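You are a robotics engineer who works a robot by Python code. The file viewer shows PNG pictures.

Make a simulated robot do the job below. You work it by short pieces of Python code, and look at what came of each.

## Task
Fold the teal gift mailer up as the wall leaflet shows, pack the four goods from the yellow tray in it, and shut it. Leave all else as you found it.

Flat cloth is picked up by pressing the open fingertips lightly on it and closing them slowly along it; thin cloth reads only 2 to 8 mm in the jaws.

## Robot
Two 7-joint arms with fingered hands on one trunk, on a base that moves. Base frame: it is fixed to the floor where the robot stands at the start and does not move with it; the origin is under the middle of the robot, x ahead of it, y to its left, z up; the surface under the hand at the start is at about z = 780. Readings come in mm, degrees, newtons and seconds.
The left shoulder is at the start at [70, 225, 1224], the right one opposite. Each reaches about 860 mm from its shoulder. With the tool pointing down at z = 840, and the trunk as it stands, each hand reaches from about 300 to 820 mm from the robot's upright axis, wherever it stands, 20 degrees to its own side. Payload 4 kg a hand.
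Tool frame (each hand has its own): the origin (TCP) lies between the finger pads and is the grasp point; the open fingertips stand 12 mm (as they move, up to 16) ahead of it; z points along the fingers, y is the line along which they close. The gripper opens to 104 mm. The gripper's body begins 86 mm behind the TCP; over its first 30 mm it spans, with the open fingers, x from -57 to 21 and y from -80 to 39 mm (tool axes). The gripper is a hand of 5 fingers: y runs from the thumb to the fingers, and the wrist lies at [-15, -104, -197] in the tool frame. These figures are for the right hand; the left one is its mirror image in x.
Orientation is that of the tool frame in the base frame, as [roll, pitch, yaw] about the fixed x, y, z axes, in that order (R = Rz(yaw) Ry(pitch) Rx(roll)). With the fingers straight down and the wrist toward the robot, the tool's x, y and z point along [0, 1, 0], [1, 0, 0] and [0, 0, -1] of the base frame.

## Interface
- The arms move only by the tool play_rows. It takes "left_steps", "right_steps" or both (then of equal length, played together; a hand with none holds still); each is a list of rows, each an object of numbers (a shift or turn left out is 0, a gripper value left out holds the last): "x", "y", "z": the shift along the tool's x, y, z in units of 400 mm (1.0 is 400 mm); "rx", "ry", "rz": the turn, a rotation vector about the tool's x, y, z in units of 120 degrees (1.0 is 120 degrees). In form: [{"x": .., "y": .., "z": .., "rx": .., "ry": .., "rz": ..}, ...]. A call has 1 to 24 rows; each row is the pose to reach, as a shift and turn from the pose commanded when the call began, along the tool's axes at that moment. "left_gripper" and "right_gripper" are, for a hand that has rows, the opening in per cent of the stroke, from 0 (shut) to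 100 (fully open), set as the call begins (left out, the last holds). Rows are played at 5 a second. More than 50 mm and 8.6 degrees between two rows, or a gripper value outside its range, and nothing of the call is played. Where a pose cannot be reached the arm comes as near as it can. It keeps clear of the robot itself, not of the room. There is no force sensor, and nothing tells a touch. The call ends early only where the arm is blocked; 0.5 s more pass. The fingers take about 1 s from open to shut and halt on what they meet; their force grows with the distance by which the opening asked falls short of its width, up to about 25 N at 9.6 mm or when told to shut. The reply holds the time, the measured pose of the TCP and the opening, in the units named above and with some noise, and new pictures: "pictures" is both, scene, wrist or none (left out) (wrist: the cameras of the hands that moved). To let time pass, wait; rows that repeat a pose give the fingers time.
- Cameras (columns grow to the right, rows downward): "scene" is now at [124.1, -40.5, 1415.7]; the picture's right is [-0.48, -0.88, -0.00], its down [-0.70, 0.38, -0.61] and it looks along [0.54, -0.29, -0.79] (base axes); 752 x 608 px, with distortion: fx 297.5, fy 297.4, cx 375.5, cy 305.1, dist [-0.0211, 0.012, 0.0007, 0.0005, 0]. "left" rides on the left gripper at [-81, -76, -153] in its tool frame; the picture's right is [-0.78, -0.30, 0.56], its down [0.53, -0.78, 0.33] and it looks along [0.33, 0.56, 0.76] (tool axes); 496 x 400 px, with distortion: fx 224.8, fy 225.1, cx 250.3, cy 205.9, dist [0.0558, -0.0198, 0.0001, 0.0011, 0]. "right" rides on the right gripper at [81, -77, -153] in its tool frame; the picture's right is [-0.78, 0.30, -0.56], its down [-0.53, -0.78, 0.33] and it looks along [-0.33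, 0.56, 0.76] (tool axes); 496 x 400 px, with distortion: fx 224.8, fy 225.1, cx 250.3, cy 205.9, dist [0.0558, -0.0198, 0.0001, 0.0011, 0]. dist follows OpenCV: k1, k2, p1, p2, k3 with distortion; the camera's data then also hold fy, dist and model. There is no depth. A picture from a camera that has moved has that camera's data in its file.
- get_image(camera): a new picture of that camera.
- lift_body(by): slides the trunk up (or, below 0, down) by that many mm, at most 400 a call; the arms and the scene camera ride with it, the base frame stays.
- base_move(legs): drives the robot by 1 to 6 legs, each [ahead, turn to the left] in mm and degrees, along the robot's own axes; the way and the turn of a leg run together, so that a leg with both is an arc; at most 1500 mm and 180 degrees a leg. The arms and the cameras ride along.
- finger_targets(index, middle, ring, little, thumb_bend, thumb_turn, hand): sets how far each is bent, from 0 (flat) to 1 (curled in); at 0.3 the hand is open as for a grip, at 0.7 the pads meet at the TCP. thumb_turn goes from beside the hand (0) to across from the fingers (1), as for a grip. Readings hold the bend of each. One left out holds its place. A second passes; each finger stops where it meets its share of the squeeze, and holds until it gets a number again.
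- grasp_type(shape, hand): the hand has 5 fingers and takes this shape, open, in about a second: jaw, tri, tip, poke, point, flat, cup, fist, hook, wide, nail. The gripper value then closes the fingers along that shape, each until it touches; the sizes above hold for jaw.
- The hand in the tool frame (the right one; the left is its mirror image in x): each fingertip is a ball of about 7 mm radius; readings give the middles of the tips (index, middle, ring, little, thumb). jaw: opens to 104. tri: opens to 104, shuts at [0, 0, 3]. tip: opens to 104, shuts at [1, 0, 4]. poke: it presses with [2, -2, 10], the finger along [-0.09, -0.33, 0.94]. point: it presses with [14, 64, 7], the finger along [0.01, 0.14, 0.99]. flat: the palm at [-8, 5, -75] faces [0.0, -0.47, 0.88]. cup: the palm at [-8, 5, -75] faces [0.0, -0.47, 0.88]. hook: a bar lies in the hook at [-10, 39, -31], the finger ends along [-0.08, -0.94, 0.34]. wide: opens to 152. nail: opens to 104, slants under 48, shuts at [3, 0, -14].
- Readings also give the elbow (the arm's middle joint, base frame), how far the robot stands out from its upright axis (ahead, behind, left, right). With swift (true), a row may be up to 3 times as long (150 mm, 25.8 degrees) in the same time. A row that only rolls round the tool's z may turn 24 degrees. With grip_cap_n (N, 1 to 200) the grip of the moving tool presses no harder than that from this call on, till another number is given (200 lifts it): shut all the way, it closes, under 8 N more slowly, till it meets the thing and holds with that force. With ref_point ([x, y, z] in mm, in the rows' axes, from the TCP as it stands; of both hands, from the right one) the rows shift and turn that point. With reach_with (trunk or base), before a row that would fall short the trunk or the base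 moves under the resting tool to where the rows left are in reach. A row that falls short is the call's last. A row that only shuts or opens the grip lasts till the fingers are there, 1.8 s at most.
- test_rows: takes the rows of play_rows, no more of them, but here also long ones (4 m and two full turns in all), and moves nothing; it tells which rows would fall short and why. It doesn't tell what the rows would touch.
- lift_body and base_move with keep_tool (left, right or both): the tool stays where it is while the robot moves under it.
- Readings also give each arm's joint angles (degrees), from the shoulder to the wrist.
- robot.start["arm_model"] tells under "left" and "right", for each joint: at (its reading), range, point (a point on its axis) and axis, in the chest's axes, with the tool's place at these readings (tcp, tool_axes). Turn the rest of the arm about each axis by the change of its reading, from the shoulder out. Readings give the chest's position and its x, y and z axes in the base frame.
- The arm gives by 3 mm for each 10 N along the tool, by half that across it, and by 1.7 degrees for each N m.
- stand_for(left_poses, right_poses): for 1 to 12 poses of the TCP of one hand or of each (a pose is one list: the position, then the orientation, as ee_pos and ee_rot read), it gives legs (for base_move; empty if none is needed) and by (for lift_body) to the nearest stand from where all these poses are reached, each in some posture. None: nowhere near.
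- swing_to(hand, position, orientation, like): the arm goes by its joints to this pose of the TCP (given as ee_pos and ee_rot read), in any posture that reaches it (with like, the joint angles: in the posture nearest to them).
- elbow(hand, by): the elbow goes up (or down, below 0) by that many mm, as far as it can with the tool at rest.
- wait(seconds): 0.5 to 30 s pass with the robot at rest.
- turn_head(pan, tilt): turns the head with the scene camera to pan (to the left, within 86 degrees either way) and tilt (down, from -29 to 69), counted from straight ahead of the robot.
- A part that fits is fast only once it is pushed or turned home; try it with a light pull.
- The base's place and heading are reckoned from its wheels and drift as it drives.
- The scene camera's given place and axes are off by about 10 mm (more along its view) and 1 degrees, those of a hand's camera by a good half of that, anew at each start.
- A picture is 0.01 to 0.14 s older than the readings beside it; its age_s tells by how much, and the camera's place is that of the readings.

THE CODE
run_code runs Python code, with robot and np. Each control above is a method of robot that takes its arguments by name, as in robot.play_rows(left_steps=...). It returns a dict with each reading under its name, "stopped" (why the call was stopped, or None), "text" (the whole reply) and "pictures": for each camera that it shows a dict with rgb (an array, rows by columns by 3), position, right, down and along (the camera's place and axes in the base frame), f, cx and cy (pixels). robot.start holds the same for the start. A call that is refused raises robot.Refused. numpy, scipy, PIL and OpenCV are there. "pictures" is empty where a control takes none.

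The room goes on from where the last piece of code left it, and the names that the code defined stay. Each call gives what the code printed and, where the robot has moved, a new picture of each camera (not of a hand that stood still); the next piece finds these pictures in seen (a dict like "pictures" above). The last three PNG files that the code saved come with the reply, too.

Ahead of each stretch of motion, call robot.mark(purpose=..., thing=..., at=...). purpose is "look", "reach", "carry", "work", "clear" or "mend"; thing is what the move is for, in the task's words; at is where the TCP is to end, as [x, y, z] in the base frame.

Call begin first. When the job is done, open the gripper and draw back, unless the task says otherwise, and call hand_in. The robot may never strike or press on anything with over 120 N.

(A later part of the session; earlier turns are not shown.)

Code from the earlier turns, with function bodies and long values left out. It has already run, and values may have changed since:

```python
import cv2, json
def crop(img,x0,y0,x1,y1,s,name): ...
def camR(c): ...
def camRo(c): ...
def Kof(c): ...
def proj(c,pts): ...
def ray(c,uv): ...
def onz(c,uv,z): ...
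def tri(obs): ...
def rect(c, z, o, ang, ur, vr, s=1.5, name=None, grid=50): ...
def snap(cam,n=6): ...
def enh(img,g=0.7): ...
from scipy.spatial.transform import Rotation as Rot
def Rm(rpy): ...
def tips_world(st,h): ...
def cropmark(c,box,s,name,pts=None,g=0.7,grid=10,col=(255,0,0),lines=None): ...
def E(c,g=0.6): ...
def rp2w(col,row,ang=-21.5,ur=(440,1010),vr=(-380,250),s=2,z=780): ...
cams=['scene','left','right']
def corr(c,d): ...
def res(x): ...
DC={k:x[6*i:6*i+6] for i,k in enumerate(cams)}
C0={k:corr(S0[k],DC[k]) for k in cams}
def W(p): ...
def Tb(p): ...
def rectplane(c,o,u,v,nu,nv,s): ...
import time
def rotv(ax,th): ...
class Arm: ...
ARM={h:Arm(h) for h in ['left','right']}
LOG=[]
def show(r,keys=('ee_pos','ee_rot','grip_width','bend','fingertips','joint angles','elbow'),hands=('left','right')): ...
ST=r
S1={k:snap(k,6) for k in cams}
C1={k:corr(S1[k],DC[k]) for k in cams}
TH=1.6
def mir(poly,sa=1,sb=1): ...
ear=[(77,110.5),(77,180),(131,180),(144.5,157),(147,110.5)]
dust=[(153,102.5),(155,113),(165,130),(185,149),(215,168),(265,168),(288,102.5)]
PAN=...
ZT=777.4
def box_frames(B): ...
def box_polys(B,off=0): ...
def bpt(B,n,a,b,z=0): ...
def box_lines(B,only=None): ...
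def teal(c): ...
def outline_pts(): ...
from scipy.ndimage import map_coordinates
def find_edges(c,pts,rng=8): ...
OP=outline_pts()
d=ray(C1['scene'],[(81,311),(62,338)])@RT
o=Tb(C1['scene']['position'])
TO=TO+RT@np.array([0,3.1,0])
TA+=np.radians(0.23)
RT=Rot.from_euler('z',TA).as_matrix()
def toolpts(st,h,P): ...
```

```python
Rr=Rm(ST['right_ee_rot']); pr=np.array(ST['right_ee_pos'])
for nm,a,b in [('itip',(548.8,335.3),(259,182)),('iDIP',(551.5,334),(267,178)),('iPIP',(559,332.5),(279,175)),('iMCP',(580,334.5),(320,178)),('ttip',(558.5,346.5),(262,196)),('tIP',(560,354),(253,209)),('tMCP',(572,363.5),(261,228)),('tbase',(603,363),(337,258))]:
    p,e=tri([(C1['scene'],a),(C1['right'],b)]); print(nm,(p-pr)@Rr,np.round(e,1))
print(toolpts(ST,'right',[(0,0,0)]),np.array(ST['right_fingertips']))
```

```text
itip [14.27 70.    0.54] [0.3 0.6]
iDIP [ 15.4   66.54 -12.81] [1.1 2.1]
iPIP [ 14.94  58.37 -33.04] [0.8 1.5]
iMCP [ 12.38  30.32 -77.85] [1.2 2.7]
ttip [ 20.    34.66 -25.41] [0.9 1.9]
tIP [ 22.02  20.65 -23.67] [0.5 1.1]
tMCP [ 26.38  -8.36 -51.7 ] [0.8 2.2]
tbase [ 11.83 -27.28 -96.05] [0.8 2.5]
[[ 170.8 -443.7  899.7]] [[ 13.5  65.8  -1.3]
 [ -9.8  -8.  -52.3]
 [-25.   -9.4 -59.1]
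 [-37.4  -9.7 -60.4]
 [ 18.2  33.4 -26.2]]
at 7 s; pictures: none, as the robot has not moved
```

```python
def caps2sph(caps,step=6):
    out=[]
    for a,ra,b,rb,tag in caps:
        a=np.array(a,float);b=np.array(b,float); n=max(2,int(np.linalg.norm(b-a)/max(step,0.6*min(ra,rb)))+1)
        for t in np.linspace(0,1,n): out.append((*(a+t*(b-a)),ra+t*(rb-ra),tag))
    return np.array(out)
BODY=[((6,21,-80),17,(2,-40,-120),20,2),((-16,22,-82),16,(-15,-40,-120),20,2),((-42,15,-80),15,(-32,-40,-120),20,2),
((-15,-52,-128),33,(-15,-71,-153),40,2),((-15,-71,-153),40,(-15,-104,-197),50,2),((85,-84,-162),24,(85,-84,-163),24,3),((75,-84,-165),12,(20,-80,-162),12,3)]
POINT=caps2sph([((12,29,-77),10,(14,54,-34),9,1),((14,54,-34),9,(14.5,61,-13),8,1),((14.5,61,-13),7.5,(14.5,63,0),7,0),
((8,-28,-96),17,(20,-9,-52),12,2),((20,-9,-52),12,(19,17,-25),10,2),((19,17,-25),10,(18,32,-27),8.5,2),
((-10,29,-80),10,(-10,15,-32),10,2),((-10,15,-32),10,(-10,-10,-42),9,2),((-28,27,-80),10,(-27,12,-35),10,2),((-27,12,-35),10,(-26,-11,-47),9,2),((-46,20,-80),10,(-42,8,-43),10,2),((-42,8,-43),10,(-39,-11,-52),9,2)]+BODY)
TIP=np.array([14.5,63,0.])
def hm(h,M):
    M=np.array(M,float)
    if h=='left': M[...,0]*=-1
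    return M
def poly_dist(P,poly):
    poly=np.array(poly,float); q=P[:,:2]; n=len(poly); d2=np.full(len(P),1e12); pos=np.ones(len(P),bool); neg=pos.copy()
    for i in range(n):
        a=poly[i]; e=poly[(i+1)%n]-a; w=q-a; t=np.clip(w@e/(e@e),0,1); d2=np.minimum(d2,((w-t[:,None]*e)**2).sum(1))
        cr=e[0]*w[:,1]-e[1]*w[:,0]; pos&=cr>=0; neg&=cr<=0
    d2[pos|neg]=0
    return np.sqrt(d2+P[:,2]**2)-TH/2
def aabb_dist(P,lo,hi):
    d=np.maximum(np.array(lo)-P,P-np.array(hi)); return np.linalg.norm(np.maximum(d,0),axis=1)+np.minimum(d.max(1),0)
ENV={'table':((-153,-2000,755),(490,450,ZT)),'wall':((-2000,445,0),(600,900,2500)),'bwall':((484,-2000,0),(900,900,2500)),'rack':((-135,-1200,700),(225,-418,ZT+62)),
'tray':((-122,305,700),(300,450,ZT+32)),'handle':((-430,385,990),(-255,460,1080))}
def dists(P,B,skip=()):
    D={}
    for n,(lo,hi) in ENV.items():
        if n not in skip: D[n]=aabb_dist(P,lo,hi)
    if B is not None:
        for n,(R,t) in box_frames(B).items():
            if n not in skip: D[n]=poly_dist((P-t)@R,PAN[n][3])
    return D
def sph_world(h,p,R,M=POINT):
    M=hm(h,M); return np.c_[M[:,:3]@R.T+p,M[:,3:]]
def clear(h,p,R,B,M=POINT,other=None,tags=(1,2,3),skip=()):
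    S=sph_world(h,p,R,M); S=S[np.isin(S[:,4],tags)]
    D={n:(d-S[:,3]) for n,d in dists(S[:,:3],B,skip).items()}
    if other is not None: D['other']=(np.linalg.norm(S[:,None,:3]-other[None,:,:3],axis=2)-other[None,:,3]).min(1)-S[:,3]
    return sorted([(round(float(d.min()),1),n,int(S[d.argmin(),4])) for n,d in D.items()])[:3]
def chest(st):
    return Tb(st['chest position']),RT.T@np.array(st['chest axes']).T
def arm_ik(h,p,R,q,st,null=None,it=60):
    c,Rc=chest(st); q,e=ARM[h].ik((p-c)@Rc,Rc.T@R,q,it=it,null=null); return q,e
def arm_pts(h,q,st):
    c,Rc=chest(st); p,R,Pj,A=ARM[h].fk(q); return Pj[[1,3,5]]@Rc.T+c
def arm_sph(h,q,st):
    s,e,w=arm_pts(h,q,st); return caps2sph([(s,65,e,58,4),(e,58,w,48,4)])
def pose_of(st,h): return Tb(st[h+'_ee_pos']),RT.T@Rm(st[h+'_ee_rot'])
RD=np.array([[0,1,0],[1,0,0],[0,0,-1.]]).T   # fingers down, wrist toward the robot (table frame)
def Rz(d): return rotv([0,0,1],np.radians(d))
def Ry(d): return rotv([0,1,0],np.radians(d))
def Rx(d): return rotv([1,0,0],np.radians(d))
FD=np.array([2.5,34,77.]); FD/=np.linalg.norm(FD)
def Rfinger(h,az,slope,roll):
    # index points toward azimuth az (0 ahead, 90 left), slope below level; roll 0: palm down, + : palm turns inward (thumb up)
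    f=hm(h,FD); x=np.array([1.,0,0]); x=x-f*(x@f); x/=np.linalg.norm(x); y=np.cross(f,x)
    Ft=np.c_[x,y,f]; Fw=np.c_[[0,1,0],[0,0,1],[1,0,0]].astype(float)
    return Rz(az)@Ry(slope)@Rx(roll if h=='right' else -roll)@Fw@Ft.T
print(Rfinger('right',0,66.2,0)); print(Rfinger('right',0,0,90)@np.array([1,0,0]),Rfinger('left',0,0,90)@np.array([-1,0,0]))
def grid_clear(h,tip,B,G,M=POINT,other=None,tipv=None):
    Mh=hm(h,M); Mh=Mh[Mh[:,4]>0]; rel=Mh[:,:3]-hm(h,TIP if tipv is None else tipv)
    P=(np.einsum('gij,sj->gsi',G,rel)+tip).reshape(-1,3)
    D=dists(P,B); d=np.min(list(D.values()),0)
    if other is not None:
        from scipy.spatial import cKDTree
        for rr in np.unique(np.ceil(other[:,3]/6)):
            o=other[np.ceil(other[:,3]/6)==rr]; d=np.minimum(d,cKDTree(o[:,:3]).query(P)[0]-o[:,3].max()-10)
    d=d.reshape(len(G),-1)-Mh[:,3]
    return d[:,Mh[:,4]==1].min(1),d[:,Mh[:,4]>1].min(1)
BA=-118
par=np.array([(az,sl,ro) for az in range(60,151,10) for sl in range(5,61,5) for ro in range(-180,180,15)])
G=np.array([Rfinger('right',*x) for x in par])
res={}
for nm,B,r_ in [('t18',dict(a=BA,tilt=18),68),('t18sag',dict(a=BA,tilt=18,back=-12,lid=-10),68),('b30',dict(a=BA,back=30),68),('b45',dict(a=BA,back=45),66),('b60',dict(a=BA,back=60),64),('b90',dict(a=BA,back=90),62),('b125',dict(a=BA,back=125),62)]:
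    tip=bpt(B,'back',74.5+r_,-95,-7.8 if nm[0]=='b' else -14)
    f,b=grid_clear('right',tip,B,G); res[nm]=(f,b)
    sc=np.minimum(f*2,b-3); i=np.argsort(-sc)[:5]; print(nm,tip,[(tuple(par[j]),round(f[j],1),round(b[j],1)) for j in i])
```

```text
[[ 0.01  1.   -0.  ]
 [ 1.   -0.01 -0.03]
 [-0.03 -0.   -1.  ]]
[0.03 0.   1.  ] [ 0.03 -0.    1.  ]
t18 [ 19.89 -95.   819.7 ] [((np.int64(100), np.int64(20), np.int64(165)), np.float64(0.9), np.float64(3.5)), ((np.int64(100), np.int64(25), np.int64(150)), np.float64(0.2), np.float64(2.8)), ((np.int64(100), np.int64(25), np.int64(165)), np.float64(-0.2), np.float64(6.0)), ((np.int64(110), np.int64(20), np.int64(165)), np.float64(0.2), np.float64(1.9)), ((np.int64(100), np.int64(20), np.int64(-180)), np.float64(0.0), np.float64(1.4))]
t18sag [ 19.98 -95.   805.18] [((np.int64(110), np.int64(15), np.int64(-180)), np.float64(0.7), np.float64(3.3)), ((np.int64(110), np.int64(20), np.int64(-150)), np.float64(0.4), np.float64(1.9)), ((np.int64(110), np.int64(20), np.int64(-165)), np.float64(-0.6), np.float64(4.3)), ((np.int64(110), np.int64(15), np.int64(-165)), np.float64(1.5), np.float64(1.7)), ((np.int64(110), np.int64(25), np.int64(-150)), np.float64(-1.5), np.float64(4.4))]
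b30 [ 19.29 -95.   805.45] [((np.int64(100), np.int64(15), np.int64(165)), np.float64(-0.3), np.float64(3.7)), ((np.int64(110), np.int64(15), np.int64(165)), np.float64(1.7), np.float64(1.0)), ((np.int64(110), np.int64(20), np.int64(-180)), np.float64(-1.0), np.float64(1.0)), ((np.int64(100), np.int64(15), np.int64(-180)), np.float64(-0.9), np.float64(0.8)), ((np.int64(100), np.int64(20), np.int64(150)), np.float64(-1.2), np.float64(4.9))]
b45 [  8.68 -95.   819.35] [((np.int64(150), np.int64(20), np.int64(15)), np.float64(0.4), np.float64(4.8)), ((np.int64(150), np.int64(30), np.int64(60)), np.float64(0.4), np.float64(3.3)), ((np.int64(150), np.int64(20), np.int64(0)), np.float64(0.1), np.float64(8.1)), ((np.int64(100), np.int64(20), np.int64(150)), np.float64(0.2), np.float64(3.2)), ((np.int64(150), np.int64(20), np.int64(-15)), np.float64(-0.0), np.float64(6.9))]
b60 [ -4.75 -95.   829.73] [((np.int64(150), np.int64(25), np.int64(60)), np.float64(4.6), np.float64(11.2)), ((np.int64(150), np.int64(20), np.int64(-75)), np.float64(3.9), np.float64(12.2)), ((np.int64(150), np.int64(25), np.int64(45)), np.float64(3.8), np.float64(12.9)), ((np.int64(150), np.int64(20), np.int64(15)), np.float64(3.5), np.float64(15.1)), ((np.int64(150), np.int64(30), np.int64(60)), np.float64(3.6), np.float64(9.7))]
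b90 [-35.7 -95.  840.2] [((np.int64(150), np.int64(5), np.int64(165)), np.float64(10.8), np.float64(23.6)), ((np.int64(150), np.int64(5), np.int64(-180)), np.float64(10.4), np.float64(23.3)), ((np.int64(150), np.int64(5), np.int64(-165)), np.float64(9.9), np.float64(25.2)), ((np.int64(150), np.int64(10), np.int64(-150)), np.float64(9.6), np.float64(26.5)), ((np.int64(150), np.int64(5), np.int64(-150)), np.float64(9.5), np.float64(30.6))]
b125 [-72.67 -95.   833.46] [((np.int64(150), np.int64(40), np.int64(135)), np.float64(11.7), np.float64(26.6)), ((np.int64(150), np.int64(40), np.int64(150)), np.float64(11.5), np.float64(27.5)), ((np.int64(150), np.int64(45), np.int64(150)), np.float64(11.6), np.float64(25.8)), ((np.int64(150), np.int64(35), np.int64(135)), np.float64(11.5), np.float64(25.4)), ((np.int64(150), np.int64(35), np.int64(150)), np.float64(11.2), np.float64(29.3))]
at 7 s; pictures: none, as the robot has not moved
```

```python
WR=np.array([-15,-104.5,-197.2])
def shoulder(h,st,dz=0):
    c,Rc=chest(st); return c+Rc@np.array([69.8,225 if h=='left' else -225,dz])
print(shoulder('left',ST),shoulder('right',ST))
par=np.array([(az,sl,ro) for az in range(60,151,10) for sl in range(-10,51,5) for ro in range(-180,180,15)])
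G=np.array([Rfinger('right',*x) for x in par])
states=[('t18',dict(a=BA,tilt=18)),('t18sag',dict(a=BA,tilt=18,back=-10,lid=-6)),('b25',dict(a=BA,back=25)),('b45',dict(a=BA,back=45)),('b60',dict(a=BA,back=60)),('b90',dict(a=BA,back=90)),('b125',dict(a=BA,back=125))]
for fa,fb in [(175,-105),(190,-115),(215,-130),(285,-100)]:
    SC=[];RE=[]
    for nm,B in states:
        tip=bpt(B,'lid',fa,fb,-7.8)
        f,b=grid_clear('right',tip,B,G)
        reach=np.linalg.norm(tip+G@(WR-TIP)-shoulder('right',ST),axis=1)
        SC.append(np.minimum(f*3+3,b-2)); RE.append(reach)
    SC=np.array(SC);RE=np.array(RE)
    for lim in (620,680):
        sc=np.where(RE.max(0)<lim,SC.min(0),-99); i=np.argsort(-sc)[:4]
        print(fa,fb,lim); 
        for j in i: print('   ',par[j],SC[:,j].round(1),RE[:,j].max().round())
```

```text
[-545.95  269.91 1223.74] [-544.58 -180.09 1223.65]
175 -105 620
    [ 80   5 135] [-12.6 -12.1 -12.8  -5.4  -6.7  -8.4 -12.6] 620.0
    [ 80  10 135] [-12.5 -12.3 -12.1 -12.4 -13.7 -12.6  -9.3] 608.0
    [ 80  10 150] [ -9.3 -12.1 -10.2 -12.3 -12.9 -14.2  -8.2] 609.0
    [ 80  10 120] [-14.7 -14.1 -14.6 -14.6 -15.5 -11.2 -11.2] 612.0
175 -105 680
    [  90   10 -180] [ -5.9  -5.7  -5.8  -5.6 -11.3  -1.4 -11.6] 663.0
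    [  90    5 -180] [ -0.9  -0.5  -2.4  -7.8 -10.3  -0.6 -11.8] 675.0
    [ 90   5 165] [  0.2  -7.7   0.2  -4.   -8.4 -10.  -12. ] 664.0
    [ 90  10 150] [ -8.8 -11.   -7.6  -3.7  -3.2 -12.   -8.1] 645.0
190 -115 620
    [60 40  0] [-12.2 -14.  -12.3 -15.3 -20.  -21.2  -5.6] 613.0
    [  60   45 -150] [-21.2 -20.9 -19.8 -18.1 -19.  -20.4  -6.3] 594.0
    [ 60  40 150] [-20.9 -18.5 -21.5 -21.3 -19.4 -20.9 -11.6] 528.0
    [  60    0 -180] [ -2.4 -16.4  -5.8 -20.  -21.5 -18.8 -20.7] 591.0
190 -115 680
    [ 90   5 135] [-10.8 -10.6  -5.6   0.6  -1.8 -10.   -3.1] 670.0
    [  90   10 -180] [ -7.8  -8.   -7.6  -6.2 -11.3  -1.4 -11.6] 678.0
    [ 80   5 120] [-11.7 -11.6 -11.7  -8.6  -9.7 -10.  -10.9] 638.0
    [ 90   5 165] [  1.1   0.7   0.2  -4.   -8.4  -8.9 -12. ] 678.0
215 -130 620
    [80 50 75] [-18.5 -15.4 -20.6 -18.3 -20.9 -16.4 -11.6] 603.0
    [  60   45 -150] [-21.2 -20.9 -19.8 -18.1 -19.  -20.4  -6.3] 619.0
    [  60   30 -180] [-20.7 -21.3 -18.4 -20.  -20.7 -19.8 -21.2] 578.0
    [ 60  40 150] [-20.9 -18.5 -21.5 -21.3 -19.4 -20.9  -8.9] 552.0
215 -130 680
    [ 80   5 135] [ -4.1  -1.8  -5.2  -8.1  -9.9 -10.8  -8.5] 656.0
    [ 80   5 120] [ -6.9 -10.8  -7.8  -9.7 -10.1  -9.1 -10.9] 661.0
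    [ 80   5 150] [ -1.8  -2.9  -3.2  -7.1  -9.7 -13.1 -12.7] 658.0
    [ 80   0 135] [ -2.7  -8.3   1.5   0.3  -2.8  -8.7 -13.6] 669.0
285 -100 620
    [60 50 60] [-13.9 -13.6 -13.   -9.5  -8.9   1.5   7.8] 616.0
    [60 50 75] [-15.1 -15.1 -13.8  -7.4  -6.5   3.    2.7] 605.0
    [60 45 60] [-15.5 -15.4 -14.5  -8.3  -6.6   1.8   9.9] 619.0
    [60 50 90] [-16.5 -16.8 -14.9  -7.9  -4.4   3.9  -4.7] 599.0
285 -100 680
    [ 80  20 120] [ -8.5 -12.   -5.9  -2.1   0.4   4.8   8.4] 678.0
    [ 80  20 135] [ -8.4 -12.5  -6.9  -2.6  -0.8   2.7   5.8] 676.0
    [70 50 45] [-12.7 -12.5 -11.5 -11.4 -10.    2.7  16.3] 660.0
    [60 50 45] [-12.8 -12.3 -12.4 -11.3 -11.4  -0.4  11.8] 629.0
at 7 s; pictures: none, as the robot has not moved
```

```python
from scipy.spatial import cKDTree
AXH=np.array([0,.602,.7985])
def fake(st,da=0,dz=0):
    s=dict(st); s['chest position']=W(Tb(st['chest position'])+np.array([da,0,dz])); return s
def torso_dist(P,st):
    c,_=chest(st); q=P-c
    return aabb_dist(q,(-100,-90,-600),(50,90,0))-75
def arm_ok(h,wr,ax,st,B=None):
    # best margin over the elbow's circle, for many wrists at once
    S=shoulder(h,st); d=wr-S; L=np.linalg.norm(d,axis=1); u=d/L[:,None]
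    l1,l2=330.6,310.6; x=(L**2+l1**2-l2**2)/(2*L); rr=np.sqrt(np.maximum(l1**2-x**2,0))
    dn=np.array([-0.3,0,-1.])-u*(u@np.array([-0.3,0,-1.]))[:,None]; dn/=np.linalg.norm(dn,axis=1,keepdims=True)
    ou=np.cross(u,dn)*(1 if h=='left' else -1)
    best=np.full(len(wr),-99.); bs=np.zeros(len(wr))
    for sw in range(-20,111,10):
        e=S+u*x[:,None]+rr[:,None]*(np.cos(np.radians(sw))*dn+np.sin(np.radians(sw))*ou)
        fa=(wr-e)/l2; ang=np.degrees(np.arccos(np.clip((fa*ax).sum(1),-1,1)))
        m=108-ang
        for t,rad in ((0,58),(.33,55),(.66,52),(1,50)):
            p=e+t*(wr-e); m=np.minimum(m,np.min(list(dists(p,None).values()),0)-rad-10); m=np.minimum(m,torso_dist(p,st)-rad-10)
        k=m>best; best[k]=m[k]; bs[k]=sw
    return np.minimum(best,np.minimum(625-L,L-235)),bs
def dp_plan(h,seq,st,azr,slr,ror=(-180,180),other=None,M=POINT,tipv=None,lam=0.03,maxturn=32,fcap=2.5,bcap=10,steps=(10,7.5,15),verbose=True):
    par=np.array([(az,sl,ro) for az in np.arange(azr[0],azr[1]+1,steps[0]) for sl in np.arange(slr[0],slr[1]+1,steps[1]) for ro in np.arange(ror[0],ror[1],steps[2])])
    G=np.array([Rfinger(h,*x) for x in par]); Q=Rot.from_matrix(G).as_quat()
    tv=hm(h,TIP if tipv is None else tipv); cost=[];info=[]
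    for B,tip in seq:
        wr=tip+G@(hm(h,WR)-tv); am,sw=arm_ok(h,wr,G@AXH,st); ok=am>0
        f=np.full(len(G),-50.); b=f.copy()
        if ok.any(): f[ok],b[ok]=grid_clear(h,tip,B,G[ok],M,other,tipv)
        cost.append(np.maximum(fcap-f,0)**2*1.0+np.maximum(bcap-b,0)**2*0.25+np.maximum(15-am,0)*0.2); info.append((f,b,am,sw))
    keep=[np.argsort(c)[:1500] for c in cost]
    acc=cost[0][keep[0]]; back=[]
    for k in range(1,len(seq)):
        ang=np.degrees(2*np.arccos(np.clip(np.abs(Q[keep[k]]@Q[keep[k-1]].T),0,1)))
        tot=acc[None,:]+lam*ang*(1+ang/30)+(ang>maxturn)*1e3; j=tot.argmin(1); back.append(j); acc=tot[np.arange(len(j)),j]+cost[k][keep[k]]
    j=acc.argmin(); tot=acc[j]; path=[j]
    for bk in back[::-1]: j=bk[j]; path.append(j)
    path=[keep[k][j] for k,j in enumerate(path[::-1])]
    if verbose:
        print('cost',round(tot,1))
        for k,j in enumerate(path): print('  ',par[j],'finger %.1f body %.1f arm %.0f sw %d'%tuple(x[j] for x in info[k]),seq[k][1].round())
    return par[path]
SF=fake(ST,110)
t0=time.time()
for fa,fb in [(165,-100),(200,-115)]:
    seq=[(B,bpt(B,'lid',fa,fb,-7.8)) for B in [dict(a=BA,tilt=18,back=-5),dict(a=BA,back=25),dict(a=BA,back=45),dict(a=BA,back=65),dict(a=BA,back=90),dict(a=BA,back=125)]]
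    dp_plan('right',seq,SF,(70,150),(-5,45)); print(time.time()-t0)
print(robot.test_rows(left_steps=[{'z':0.5}]))
```

```text
cost 114.2
   [  90.   10. -180.] finger -1.8 body 4.9 arm 45 sw 110 [  41. -100.  825.]
   [100.  10. 165.] finger -1.0 body 2.4 arm 34 sw 110 [  42. -100.  809.]
   [100.  10. 135.] finger 2.2 body 0.5 arm 42 sw 110 [  26. -100.  837.]
   [100.   17.5 120. ] finger 2.4 body -0.8 arm 54 sw 110 [   2. -100.  857.]
   [130.  10. 135.] finger 9.3 body 5.4 arm 14 sw 110 [ -36. -100.  869.]
   [130.  10. 135.] finger 7.5 body 12.0 arm 22 sw 110 [ -89. -100.  857.]
3.9073569774627686
cost 104.2
   [ 90.    2.5 165. ] finger 0.2 body 2.1 arm 30 sw 80 [  75. -115.  833.]
   [ 90.    2.5 150. ] finger 0.2 body 2.1 arm 14 sw 20 [  74. -115.  824.]
   [100.  10. 135.] finger 1.0 body 0.5 arm 38 sw 110 [  51. -115.  861.]
   [110.   32.5 120. ] finger 1.7 body -0.8 arm 51 sw 110 [  17. -115.  889.]
   [140.   17.5 135. ] finger 10.5 body 8.0 arm 10 sw 110 [ -36. -115.  904.]
   [140.   17.5 135. ] finger 9.4 body 17.8 arm 22 sw 110 [-109. -115.  885.]
7.4865148067474365
{'stopped': None, 'text': 'every row is in reach\nleft fingertips at the last pose, as now bent (base frame): [[539.0, -340.0, 931.0], [483.0, -292.0, 988.0], [487.0, -276.0, 994.0], [491.0, -265.0, 998.0], [508.0, -331.0, 958.0]]', 'every row is in reach': '', 'left fingertips at the last pose, as now bent (base frame)': [[539.0, -340.0, 931.0], [483.0, -292.0, 988.0], [487.0, -276.0, 994.0], [491.0, -265.0, 998.0], [508.0, -331.0, 958.0]], 'pictures': {}}
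at 7 s; pictures: scene
```

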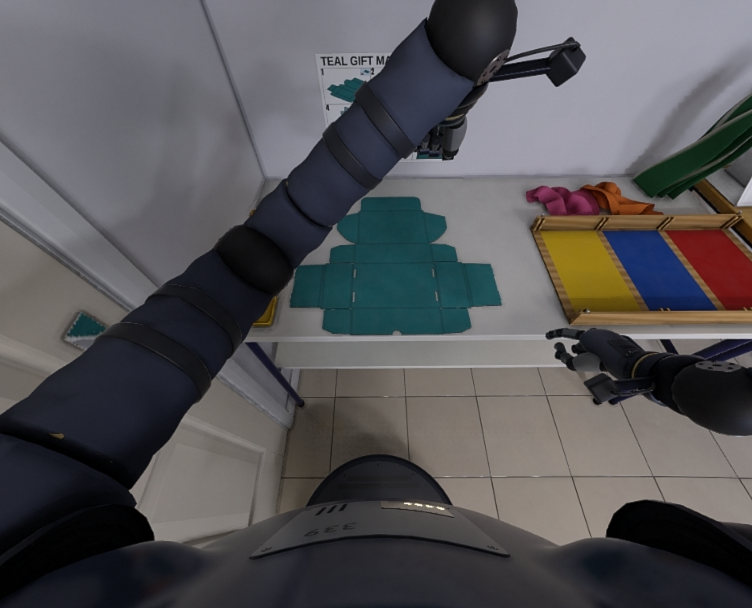

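```python
for da,dz in [(70,0),(70,-100),(110,0),(110,-100)]:
    SF=fake(ST,da,dz); print('=====',da,dz)
    seq=[(B,bpt(B,'back',74.5+r_,-95,-7.8)) for B,r_ in [(dict(a=BA,tilt=27,back=-5),62),(dict(a=BA,tilt=18,back=18),66),(dict(a=BA,tilt=9,back=42),70),(dict(a=BA,back=68),70),(dict(a=BA,back=90),66),(dict(a=BA,back=125),66)]]
    dp_plan('right',seq,SF,(70,160),(-5,45))
```

```text
===== 70 0
cost 95.0
   [110.   17.5 165. ] finger -1.0 body 5.2 arm 30 sw 110 [  5. -95. 844.]
   [110.   17.5 150. ] finger 1.8 body 1.4 arm 32 sw 110 [  9. -95. 844.]
   [ 90.   17.5 135. ] finger -0.8 body 4.3 arm 63 sw 110 [  5. -95. 845.]
   [ 90.   17.5 135. ] finger 0.6 body 1.1 arm 65 sw 110 [-10. -95. 840.]
   [120.  10. 150.] finger 7.3 body 3.3 arm 18 sw 110 [-36. -95. 844.]
   [120.   17.5 150. ] finger 6.4 body 9.2 arm 33 sw 110 [-75. -95. 837.]
===== 70 -100
cost 94.9
   [110.   17.5 165. ] finger -1.0 body 5.2 arm 30 sw 110 [  5. -95. 844.]
   [110.   17.5 150. ] finger 1.8 body 1.4 arm 33 sw 110 [  9. -95. 844.]
   [ 90.   17.5 135. ] finger -0.8 body 4.3 arm 64 sw 110 [  5. -95. 845.]
   [ 90.   17.5 135. ] finger 0.6 body 1.1 arm 66 sw 110 [-10. -95. 840.]
   [120.  10. 150.] finger 7.3 body 3.3 arm 21 sw 110 [-36. -95. 844.]
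   [130.  10. 150.] finger 6.8 body 9.9 arm 15 sw 110 [-75. -95. 837.]
===== 110 0
cost 92.6
   [110.   17.5 165. ] finger -1.0 body 5.2 arm 37 sw 110 [  5. -95. 844.]
   [110.   17.5 150. ] finger 1.8 body 1.4 arm 39 sw 110 [  9. -95. 844.]
   [100.   17.5 150. ] finger 1.6 body -0.1 arm 53 sw 110 [  5. -95. 845.]
   [120.    2.5 165. ] finger 6.9 body 0.5 arm 8 sw 110 [-10. -95. 840.]
   [140.   17.5 150. ] finger 10.2 body 9.8 arm 11 sw 110 [-36. -95. 844.]
   [140.   17.5 150. ] finger 8.9 body 19.0 arm 18 sw 110 [-75. -95. 837.]
===== 110 -100
cost 91.4
   [110.   17.5 165. ] finger -1.0 body 5.2 arm 36 sw 110 [  5. -95. 844.]
   [110.   17.5 150. ] finger 1.8 body 1.4 arm 39 sw 110 [  9. -95. 844.]
   [100.   17.5 150. ] finger 1.6 body -0.1 arm 52 sw 110 [  5. -95. 845.]
   [120.    2.5 165. ] finger 6.9 body 0.5 arm 13 sw 110 [-10. -95. 840.]
   [130.    2.5 165. ] finger 8.2 body 10.5 arm 6 sw 110 [-36. -95. 844.]
   [130.  10. 165.] finger 6.1 body 19.6 arm 19 sw 110 [-75. -95. 837.]
at 7 s; pictures: none, as the robot has not moved
```

```python
def jawM(gap):
    # gap: distance between the index and thumb tip centres
    y=gap/2; cp=[]
    for xk,yk,zk,xt,zt in [(12,29,-77,6,3.5),(-10,29,-80,-11,4),(-28,27,-80,-28,0),(-46,20,-80,-42.5,-15)]:
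        m=((xk+xt)/2,(yk+y)/2+5,(zk+zt)/2+5)
        cp+=[((xk,yk,zk),10,m,9,1),(m,9,(xt,y+(0 if xk>-40 else 1),zt-10),7.5,1),((xt,y,zt-5),7,(xt,y,zt),7,0)]
    mc=(0,-32+(-y+32)*0.45-4,-50)
    cp+=[((0,-32,-96),17,mc,13,2),(mc,12,(0,-y-1,-10),8.5,1),((0,-y,-3),7.5,(0,-y,2.5),7.5,0)]
    return caps2sph(cp+BODY)
SF=fake(ST,80)
hold=sph_world('left',np.array([BA+20,30,ZT+12]),RD,jawM(16))
U=dict(a=BA,back=88)
print('front wall')
seq=[(B,bpt(B,'front',-74.5-55,-85,-7.8)) for B in [dict(U,front=f) for f in (0,25,50,75,100,125)]]
dp_plan('right',seq,SF,(0,120),(-20,45),other=hold)
U=dict(a=BA,back=88,front=88)
for h,S,s in (('right','R',-1),('left','L',1)):
    o='left' if h=='right' else 'right'
    hold=sph_world(o,np.array([BA+20,-30*s,ZT+12]),RD,jawM(16))
    print(h,'front ear')
    seq=[(B,bpt(B,'earF'+S,-74.5-42,s*(110.5+48),-7.8)) for B in [dict(U,**{'earF'+S:f}) for f in (0,40,80,120)]]
    dp_plan(h,seq,SF,(-20,120) if s<0 else (-120,20),(0,75),other=hold)
    print(h,'back ear')
    seq=[(B,bpt(B,'earB'+S,74.5+42,s*(110.5+48),-7.8)) for B in [dict(U,**{'earF'+S:90,'earB'+S:f}) for f in (0,40,80,120)]]
    dp_plan(h,seq,SF,(30,150) if s<0 else (-150,-30),(0,75),other=hold)
    print(h,'side wall')
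    seq=[(B,bpt(B,'out'+S,-58,s*(113+58),-7.8)) for B in [dict(U,**{'earF'+S:90,'earB'+S:90,'out'+S:f}) for f in (0,20,45,70,90)]]
    dp_plan(h,seq,SF,(-40,90) if s<0 else (-90,40),(-20,60),other=hold)
```

```text
front wall
cost 0.0
   [  20.  -20. -105.] finger 4.5 body 10.9 arm 38 sw 50 [-248.  -85.  770.]
   [  20.  -20. -105.] finger 9.0 body 18.7 arm 41 sw 50 [-246.  -85.  794.]
   [  20.  -20. -105.] finger 11.7 body 24.6 arm 45 sw 50 [-234.  -85.  815.]
   [  20.  -20. -105.] finger 11.9 body 25.4 arm 49 sw 50 [-214.  -85.  829.]
   [  20.  -20. -105.] finger 9.8 body 20.9 arm 52 sw 50 [-191.  -85.  834.]
   [  20.  -20. -105.] finger 5.6 body 11.9 arm 53 sw 40 [-167.  -85.  828.]
right front ear
cost 0.0
   [ 60.  30. -15.] finger 4.5 body 22.3 arm 67 sw 100 [-202. -158.  820.]
   [ 60.  30. -15.] finger 8.0 body 24.9 arm 68 sw 100 [-169. -152.  821.]
   [ 60.  30. -15.] finger 7.3 body 25.4 arm 67 sw 80 [-148. -127.  822.]
   [ 60.  30. -15.] finger 2.8 body 19.2 arm 78 sw 90 [-149.  -93.  822.]
right back ear
cost 0.0
   [110.    7.5 165. ] finger 4.7 body 14.0 arm 16 sw 110 [ -34. -158.  820.]
   [110.    7.5 165. ] finger 10.9 body 28.1 arm 23 sw 110 [ -67. -152.  821.]
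   [110.    7.5 165. ] finger 11.6 body 32.3 arm 30 sw 110 [ -88. -127.  822.]
   [110.    7.5 165. ] finger 6.4 body 19.5 arm 35 sw 110 [-87. -93. 822.]
right side wall
cost 0.0
   [ 60. -20.  90.] finger 3.0 body 14.5 arm 22 sw 70 [-176. -171.  770.]
   [ 60. -20.  90.] finger 6.9 body 19.6 arm 26 sw 70 [-176. -170.  791.]
   [ 60. -20.  90.] finger 10.4 body 25.0 arm 32 sw 70 [-176. -160.  814.]
   [ 60. -20.  90.] finger 11.8 body 27.0 arm 36 sw 60 [-176. -140.  830.]
   [ 60. -20.  90.] finger 11.2 body 25.7 arm 39 sw 60 [-176. -121.  836.]
left front ear
cost 0.0
   [ -60.    37.5 -165. ] finger 5.3 body 10.6 arm 18 sw 10 [-202.  158.  820.]
   [ -60.    37.5 -165. ] finger 10.5 body 17.7 arm 17 sw 10 [-169.  152.  821.]
   [ -60.    37.5 -165. ] finger 10.2 body 21.2 arm 18 sw 10 [-148.  127.  822.]
   [ -60.    37.5 -165. ] finger 4.7 body 14.1 arm 21 sw 20 [-149.   93.  822.]
left back ear
cost 3.0
   [-90.   52.5 105. ] finger 2.1 body 7.4 arm 13 sw 10 [-34. 158. 820.]
   [-90.   52.5 105. ] finger 6.6 body 9.0 arm 13 sw 10 [-67. 152. 821.]
   [-90.   52.5 105. ] finger 7.5 body 16.4 arm 15 sw 10 [-88. 127. 822.]
   [-90.   52.5 105. ] finger 4.5 body 16.0 arm 18 sw 20 [-87.  93. 822.]
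left side wall
cost 0.0
   [-60. -20.  90.] finger 3.0 body 14.5 arm 29 sw 30 [-176.  171.  770.]
   [-60. -20.  90.] finger 6.9 body 19.6 arm 30 sw 20 [-176.  170.  791.]
   [-60. -20.  90.] finger 10.4 body 25.0 arm 35 sw 20 [-176.  160.  814.]
   [-60. -20.  90.] finger 11.8 body 27.0 arm 40 sw 20 [-176.  140.  830.]
   [-60. -20.  90.] finger 11.2 body 25.7 arm 35 sw 20 [-176.  121.  836.]
at 7 s; pictures: none, as the robot has not moved
```

```python
from scipy.spatial.transform import Slerp
CMD={}
def meas_pose(h,n=6):
    # hand pose from the hand camera's reported place (a still picture, no motion)
    cp=hm(h,np.array([81,-77,-153.])); 
    ps=[];Rs=[]
    for i in range(n):
        c=robot.get_image(camera=h)['pictures'][h]; ps.append(c['position']); Rs.append(camRo(c))
    Rc=Rot.from_matrix(np.array(Rs)).mean().as_matrix(); R=Rc.T@CAMT[h][1]
    return Tb(np.mean(ps,0)-R@CAMT[h][0]),RT.T@R,np.std(ps,0)
CAMT={}
for h in ('left','right'):
    R=Rm(robot.start[h+'_ee_rot']); c=robot.start['pictures'][h]
    CAMT[h]=((c['position']-np.array(robot.start[h+'_ee_pos']))@R,camRo(c)@R); print(h,CAMT[h][0])
    p,R,sd=meas_pose(h); print(p,pose_of(ST,h)[0],sd); CMD[h]=(p,R)
def ang(R1,R2): return np.degrees(Rot.from_matrix(R1.T@R2).magnitude())
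def slerp(R1,R2,t): return R1@Rot.from_rotvec(Rot.from_matrix(R1.T@R2).as_rotvec()*t).as_matrix()
def at(h,tip,R,tv=None): return (np.asarray(tip,float)-R@hm(h,TIP if tv is None else tv),R)
def seg(h,P0,P1,mm=40,deg=8,n=None,tv=None,ease=False):
    v=hm(h,np.zeros(3) if tv is None else tv); a=P0[0]+P0[1]@v; b=P1[0]+P1[1]@v
    if n is None: n=max(1,int(np.ceil(max(np.linalg.norm(b-a)/mm,np.linalg.norm(P1[0]-P0[0])/mm,ang(P0[1],P1[1])/deg)-1e-6)))
    out=[]
    for i in range(1,n+1):
        t=i/n
        if ease: t=t*t*(3-2*t)
        R=slerp(P0[1],P1[1],t); out.append((a+t*(b-a)-R@v,R))
    return out
def smooth(h,keys,mm=42,deg=8.2,tv=None,start=None,n=None):
    # one flowing path through the key poses (corners rounded), resampled to rows
    from scipy.interpolate import PchipInterpolator
    from scipy.spatial.transform import RotationSpline
    K=[CMD[h] if start is None else start]+list(keys); v=hm(h,np.zeros(3) if tv is None else tv)
    X=np.array([p+R@v for p,R in K]); s=np.r_[0,np.cumsum([max(np.linalg.norm(X[i+1]-X[i])/mm,ang(K[i][1],K[i+1][1])/deg,1e-3) for i in range(len(K)-1)])]
    fx=PchipInterpolator(s,X); fr=Slerp(s,Rot.from_matrix(np.array([R for p,R in K])))
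    u=np.linspace(0,s[-1],600); XX=fx(u); RR=fr(u); PP=XX-RR.apply(v)
    dl=np.maximum.reduce([np.linalg.norm(np.diff(XX,axis=0),axis=1)/mm,np.linalg.norm(np.diff(PP,axis=0),axis=1)/mm,np.degrees((RR[:-1].inv()*RR[1:]).magnitude())/deg]); L=np.r_[0,np.cumsum(dl)]
    if n is None: n=int(np.ceil(L[-1]+0.6))
    tt=np.arange(1,n+1)/n
    if n>3: w=np.ones(n); w[0]=w[-1]=0.7; tt=np.cumsum(w)/w.sum()
    uu=np.interp(tt*L[-1],L,u); uu[-1]=s[-1]
    return [(fx(x)-fr(x).as_matrix()@v,fr(x).as_matrix()) for x in uu]
def rows_of(h,path,ref=None):
    p0,R0=CMD[h] if ref is None else ref; out=[]
    for p,R in path:
        d=R0.T@(p-p0)/400; w=np.degrees(Rot.from_matrix(R0.T@R).as_rotvec())/120
        out.append(dict(zip(('x','y','z','rx','ry','rz'),map(float,(*d,*w)))))
    return out
def test(h,path):
    idx=np.unique(np.linspace(0,len(path)-1,min(24,len(path))).round().astype(int))
    r=robot.test_rows(**{h+'_steps':rows_of(h,[path[i] for i in idx])}); return r['text'].split('\n'+h+' fingertips')[0]
def report(r,hands):
    print('stopped:',r['stopped'],'t',r['time_s'],'chest z',r['chest position'][2])
    for h in hands:
        p,R=pose_of(r,h); tp=p+np.array(r[h+'_fingertips'])@R.T
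        print(' ',h,'tcp',p.round(1),'off',(p-CMD[h][0]).round(1),'%.1f deg'%ang(R,CMD[h][1]),'w',r[h+'_grip_width'],'idx',tp[0].round(1),'thumb',tp[4].round(1),'elbow',Tb(r[h+'_elbow']).round(),'\n     q',r[h+'_joint angles'],'bend',r[h+'_bend'])
def play(left=None,right=None,lg=None,rg=None,quiet=False,**kw):
    global ST
    P={h:list(x) for h,x in (('left',left),('right',right)) if x}
    n=max(len(x) for x in P.values())
    for h in P: P[h]+=[P[h][-1]]*(n-len(P[h]))
    for h in P:
        pr=CMD[h]
        for q in P[h]:
            assert np.linalg.norm(q[0]-pr[0])<49.9 and ang(q[1],pr[1])<8.58,(h,np.linalg.norm(q[0]-pr[0]),ang(q[1],pr[1])); pr=q
    k=int(np.ceil(n/24)); cuts=np.linspace(0,n,k+1).round().astype(int)
    for i in range(k):
        a={h+'_steps':rows_of(h,P[h][cuts[i]:cuts[i+1]]) for h in P}
        if i==0:
            if lg is not None: a['left_gripper']=lg
            if rg is not None: a['right_gripper']=rg
        r=robot.play_rows(**a,**kw); ST=r; LOG.append(r['text'])
        for h in P: CMD[h]=P[h][cuts[i+1]-1]
        if r['stopped']:
            print('STOPPED',r['text']); report(r,P)
            for h in P: CMD[h]=pose_of(r,h)
            raise RuntimeError('stopped')
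    if not quiet: report(r,P)
    return r
def mark(purpose,thing,P): robot.mark(purpose=purpose,thing=thing,at=[round(float(x),1) for x in W(P[0] if isinstance(P,tuple) else P)])
def rock(P,th,ea=-153):
    Rt=rotv([0,-1,0],np.radians(th)); pv=np.array([ea,0,ZT]); return (Rt@(P[0]-pv)+pv,Rt@P[1])
for yaw in (0,-15,-30):
    R=Rz(yaw)@RD; P0=(np.array([BA-32,-5,ZT+TH+10.5]),R)
    Pk=rock(P0,27); sh=lambda P:(P[0]-np.array([100,0,0]),P[1])
    path=smooth('left',[sh((P0[0]+[118,0,0],R)),sh(P0),sh(Pk)])
    print(yaw,test('left',path),[clear('left',*P0,dict(a=BA,back=b),jawM(60),skip=('base','table'))[0] for b in (115,120,125,130)])
```

```text
left [ -80.7  -76.4 -152.9]
[ -50.5   -47.23 1131.2 ] [ -48.98  -47.6  1130.4 ] [0. 0. 0.]
right [  81.27  -77.23 -152.09]
[-286.2  -298.21  899.06] [-287.56 -298.49  899.7 ] [0. 0. 0.]
0 every row is in reach [(14.9, 'front', 1), (9.7, 'lid', 2), (-1.1, 'lid', 2), (-22.9, 'tuck', 2)]
-15 every row is in reach [(15.4, 'front', 1), (6.8, 'lid', 2), (-3.9, 'lid', 2), (-29.1, 'tuck', 2)]
-30 every row is in reach [(10.6, 'lid', 1), (0.9, 'lid', 1), (-15.4, 'tuck', 2), (-39.9, 'tuck', 2)]
at 7 s; pictures: scene
```

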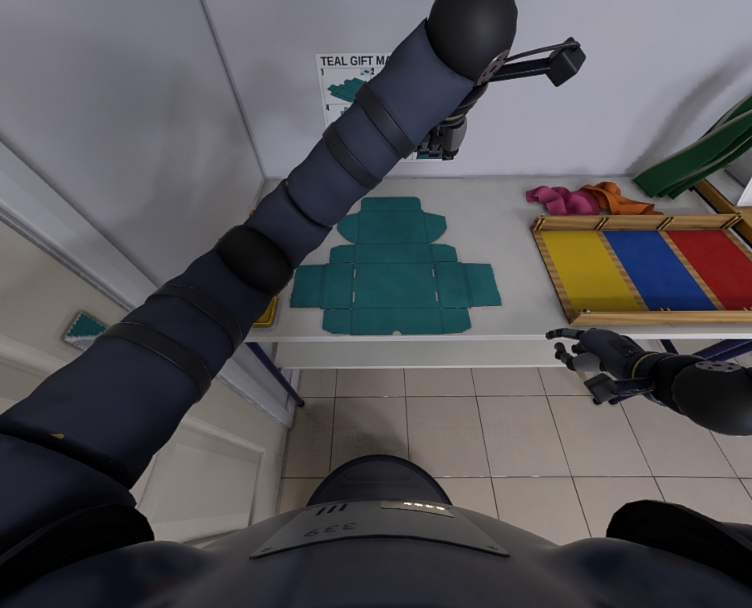

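```python
for h in CAMT: CAMT[h]=(hm(h,np.array([81,-76.8,-152.5])),CAMT[h][1])
mark('reach','teal gift mailer',np.array([-32,-5,ZT+40]))
r=robot.base_move(legs=[[100,0]])
r=robot.grasp_type(shape='jaw',hand='left'); show(r); ST=r
def look(ks=cams,n=5): return {k:corr(snap(k,n),DC[k]) for k in ks}
C2=look()
xs=[]
for k in cams:
    e=find_edges(C2[k],OP,10)
    if len(e)<15: continue
    A=np.array([[nn[0],nn[1],-p[1]*nn[0]+p[0]*nn[1],1] for p,nn,uv,s in e]); y=np.array([s for *_,s in e])
    x=np.linalg.lstsq(A,y,rcond=None)[0]; print(k,len(e),x[:2],np.degrees(x[2]),x[3],np.std(A@x-y)); xs.append(x)
for h in CMD: print(meas_pose(h,1)[0],pose_of(ST,h)[0])
```

```text
stopped: None t 9.0
left {'ee_pos': [579.3, -342.0, 1131.4], 'ee_rot': [-179.9, 0.0, 67.7], 'grip_width': 93.9, 'bend': [0.3, 0.33, 0.35, 0.44, 0.33, 0.96], 'fingertips': [[-6.1, 59.1, 1.4], [11.0, 53.9, 5.1], [30.6, 52.7, 1.7], [44.5, 43.8, -13.0], [-2.3, -52.9, 3.4]], 'joint angles': [71.7, -10.6, -46.9, 82.9, 19.9, -113.3, 53.2], 'elbow': [499.4, -43.2, 1135.7]}
right {'ee_pos': [261.8, -481.8, 899.2], 'ee_rot': [-179.9, 0.0, 67.6], 'grip_width': 96.0, 'bend': [0.29, 1.0, 1.0, 1.0, 0.99, 0.87], 'fingertips': [[14.7, 62.7, -1.6], [-9.2, -6.4, -57.9], [-24.2, -10.2, -62.7], [-36.5, -8.8, -66.9], [16.8, 31.3, -27.1]], 'joint angles': [-8.3, 109.4, -40.2, 143.4, 4.2, -39.9, 101.5], 'elbow': [-21.5, -574.2, 1318.1]}
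base [91.1, -39.4, -22.4] chest [92.3, -38.1, 1223.2] out [640.0, 270.0, 308.0, 618.0]
scene 120 [-0.16  0.42] 0.014672853643067474 1.6355180466079533 0.739572159887363
left 72 [-1.65  0.28] -0.07249438043745669 0.9615894503634962 0.747204851118598
right 50 [-1.9 -2.2] -0.08194559260169108 0.3859178948502269 0.989332110943801
[  49.04  -46.51 1130.5 ] [  50.62  -47.79 1131.4 ]
[-186.97 -297.95  897.34] [-188.91 -298.74  899.2 ]
at 10 s; pictures: scene, right, left
```

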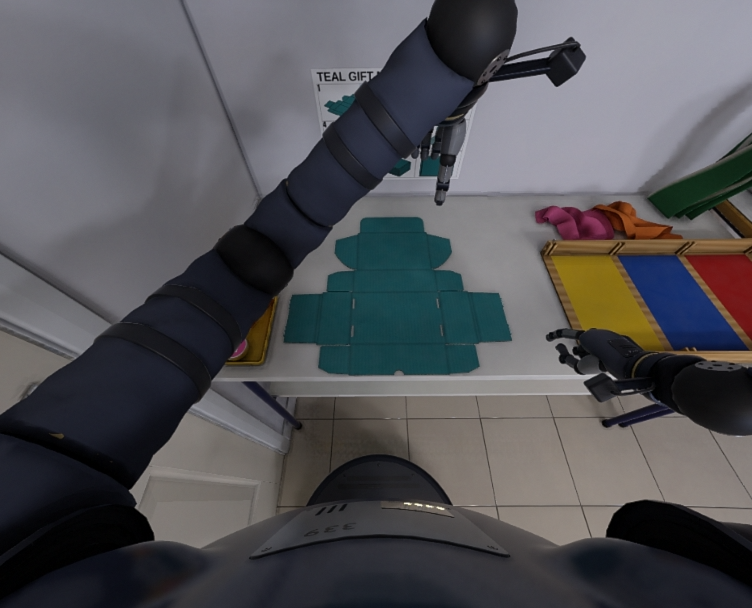

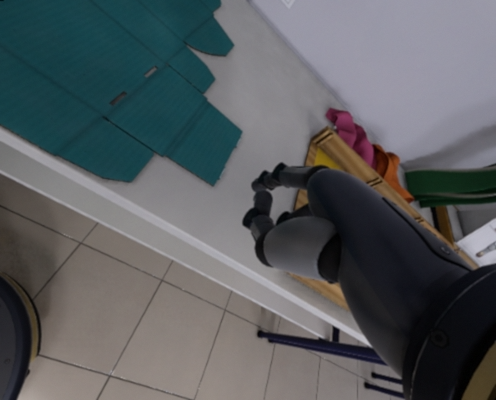

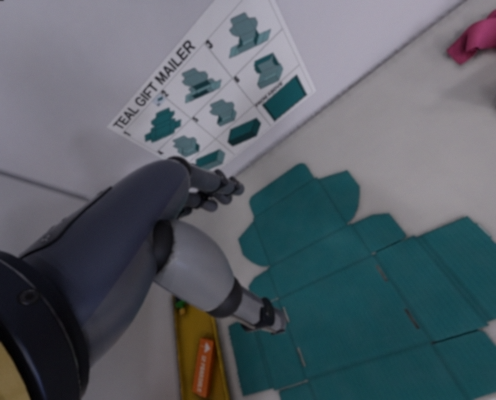

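```python
Rn=RT.T@Rm([180,0,67.65])
CMD['left']=(np.array([49.8,-47.2,1130.8]),Rn.copy()); CMD['right']=(np.array([-187.9,-298.3,899.0]),Rn.copy())
r=robot.grasp_type(shape='flat',hand='right'); show(r); ST=r
for h in CMD: print(pose_of(ST,h)[0]-CMD[h][0])
time.sleep(1.0)
C3=look()
for h in CMD: print(meas_pose(h,1)[0]-CMD[h][0])
cropmark(C3['scene'],(520,290,720,420),7,'a.png',g=0.5,pts=tips_world(ST,'right'))
cropmark(C3['right'],(160,90,420,330),5,'b.png',g=0.5,pts=tips_world(ST,'right'))
```

```text
stopped: None t 13.2
left {'ee_pos': [579.4, -342.1, 1131.4], 'ee_rot': [-179.9, 0.0, 67.7], 'grip_width': 96.9, 'bend': [0.3, 0.3, 0.3, 0.3, 0.35, 0.97], 'fingertips': [[-6.5, 59.4, 2.7], [10.5, 59.3, 3.9], [26.5, 59.0, 1.4], [43.0, 56.3, -18.3], [0.3, -60.2, 1.1]], 'joint angles': [71.7, -10.6, -46.9, 82.9, 19.9, -113.3, 53.2], 'elbow': [499.4, -43.2, 1135.7]}
right {'ee_pos': [261.9, -481.9, 899.1], 'ee_rot': [-179.9, -0.1, 67.6], 'grip_width': 96.0, 'bend': [0.03, 0.02, 0.06, 0.16, 0.73, 0.31], 'fingertips': [[11.4, 93.5, -20.9], [-11.3, 103.5, -14.6], [-31.9, 90.8, -16.2], [-55.8, 67.0, -26.4], [40.1, 55.6, -46.3]], 'joint angles': [-8.3, 109.4, -40.2, 143.4, 4.2, -39.9, 101.4], 'elbow': [-21.5, -574.2, 1318.1]}
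base [91.1, -39.4, -22.4] chest [92.3, -38.2, 1223.2] out [641.0, 270.0, 308.0, 618.0]
[ 0.95 -0.64  0.6 ]
[-0.88 -0.5   0.1 ]
[-0.77  0.7  -0.4 ]
[ 0.93  0.35 -1.66]
at 15 s; pictures: scene, right, a.png, b.png
```

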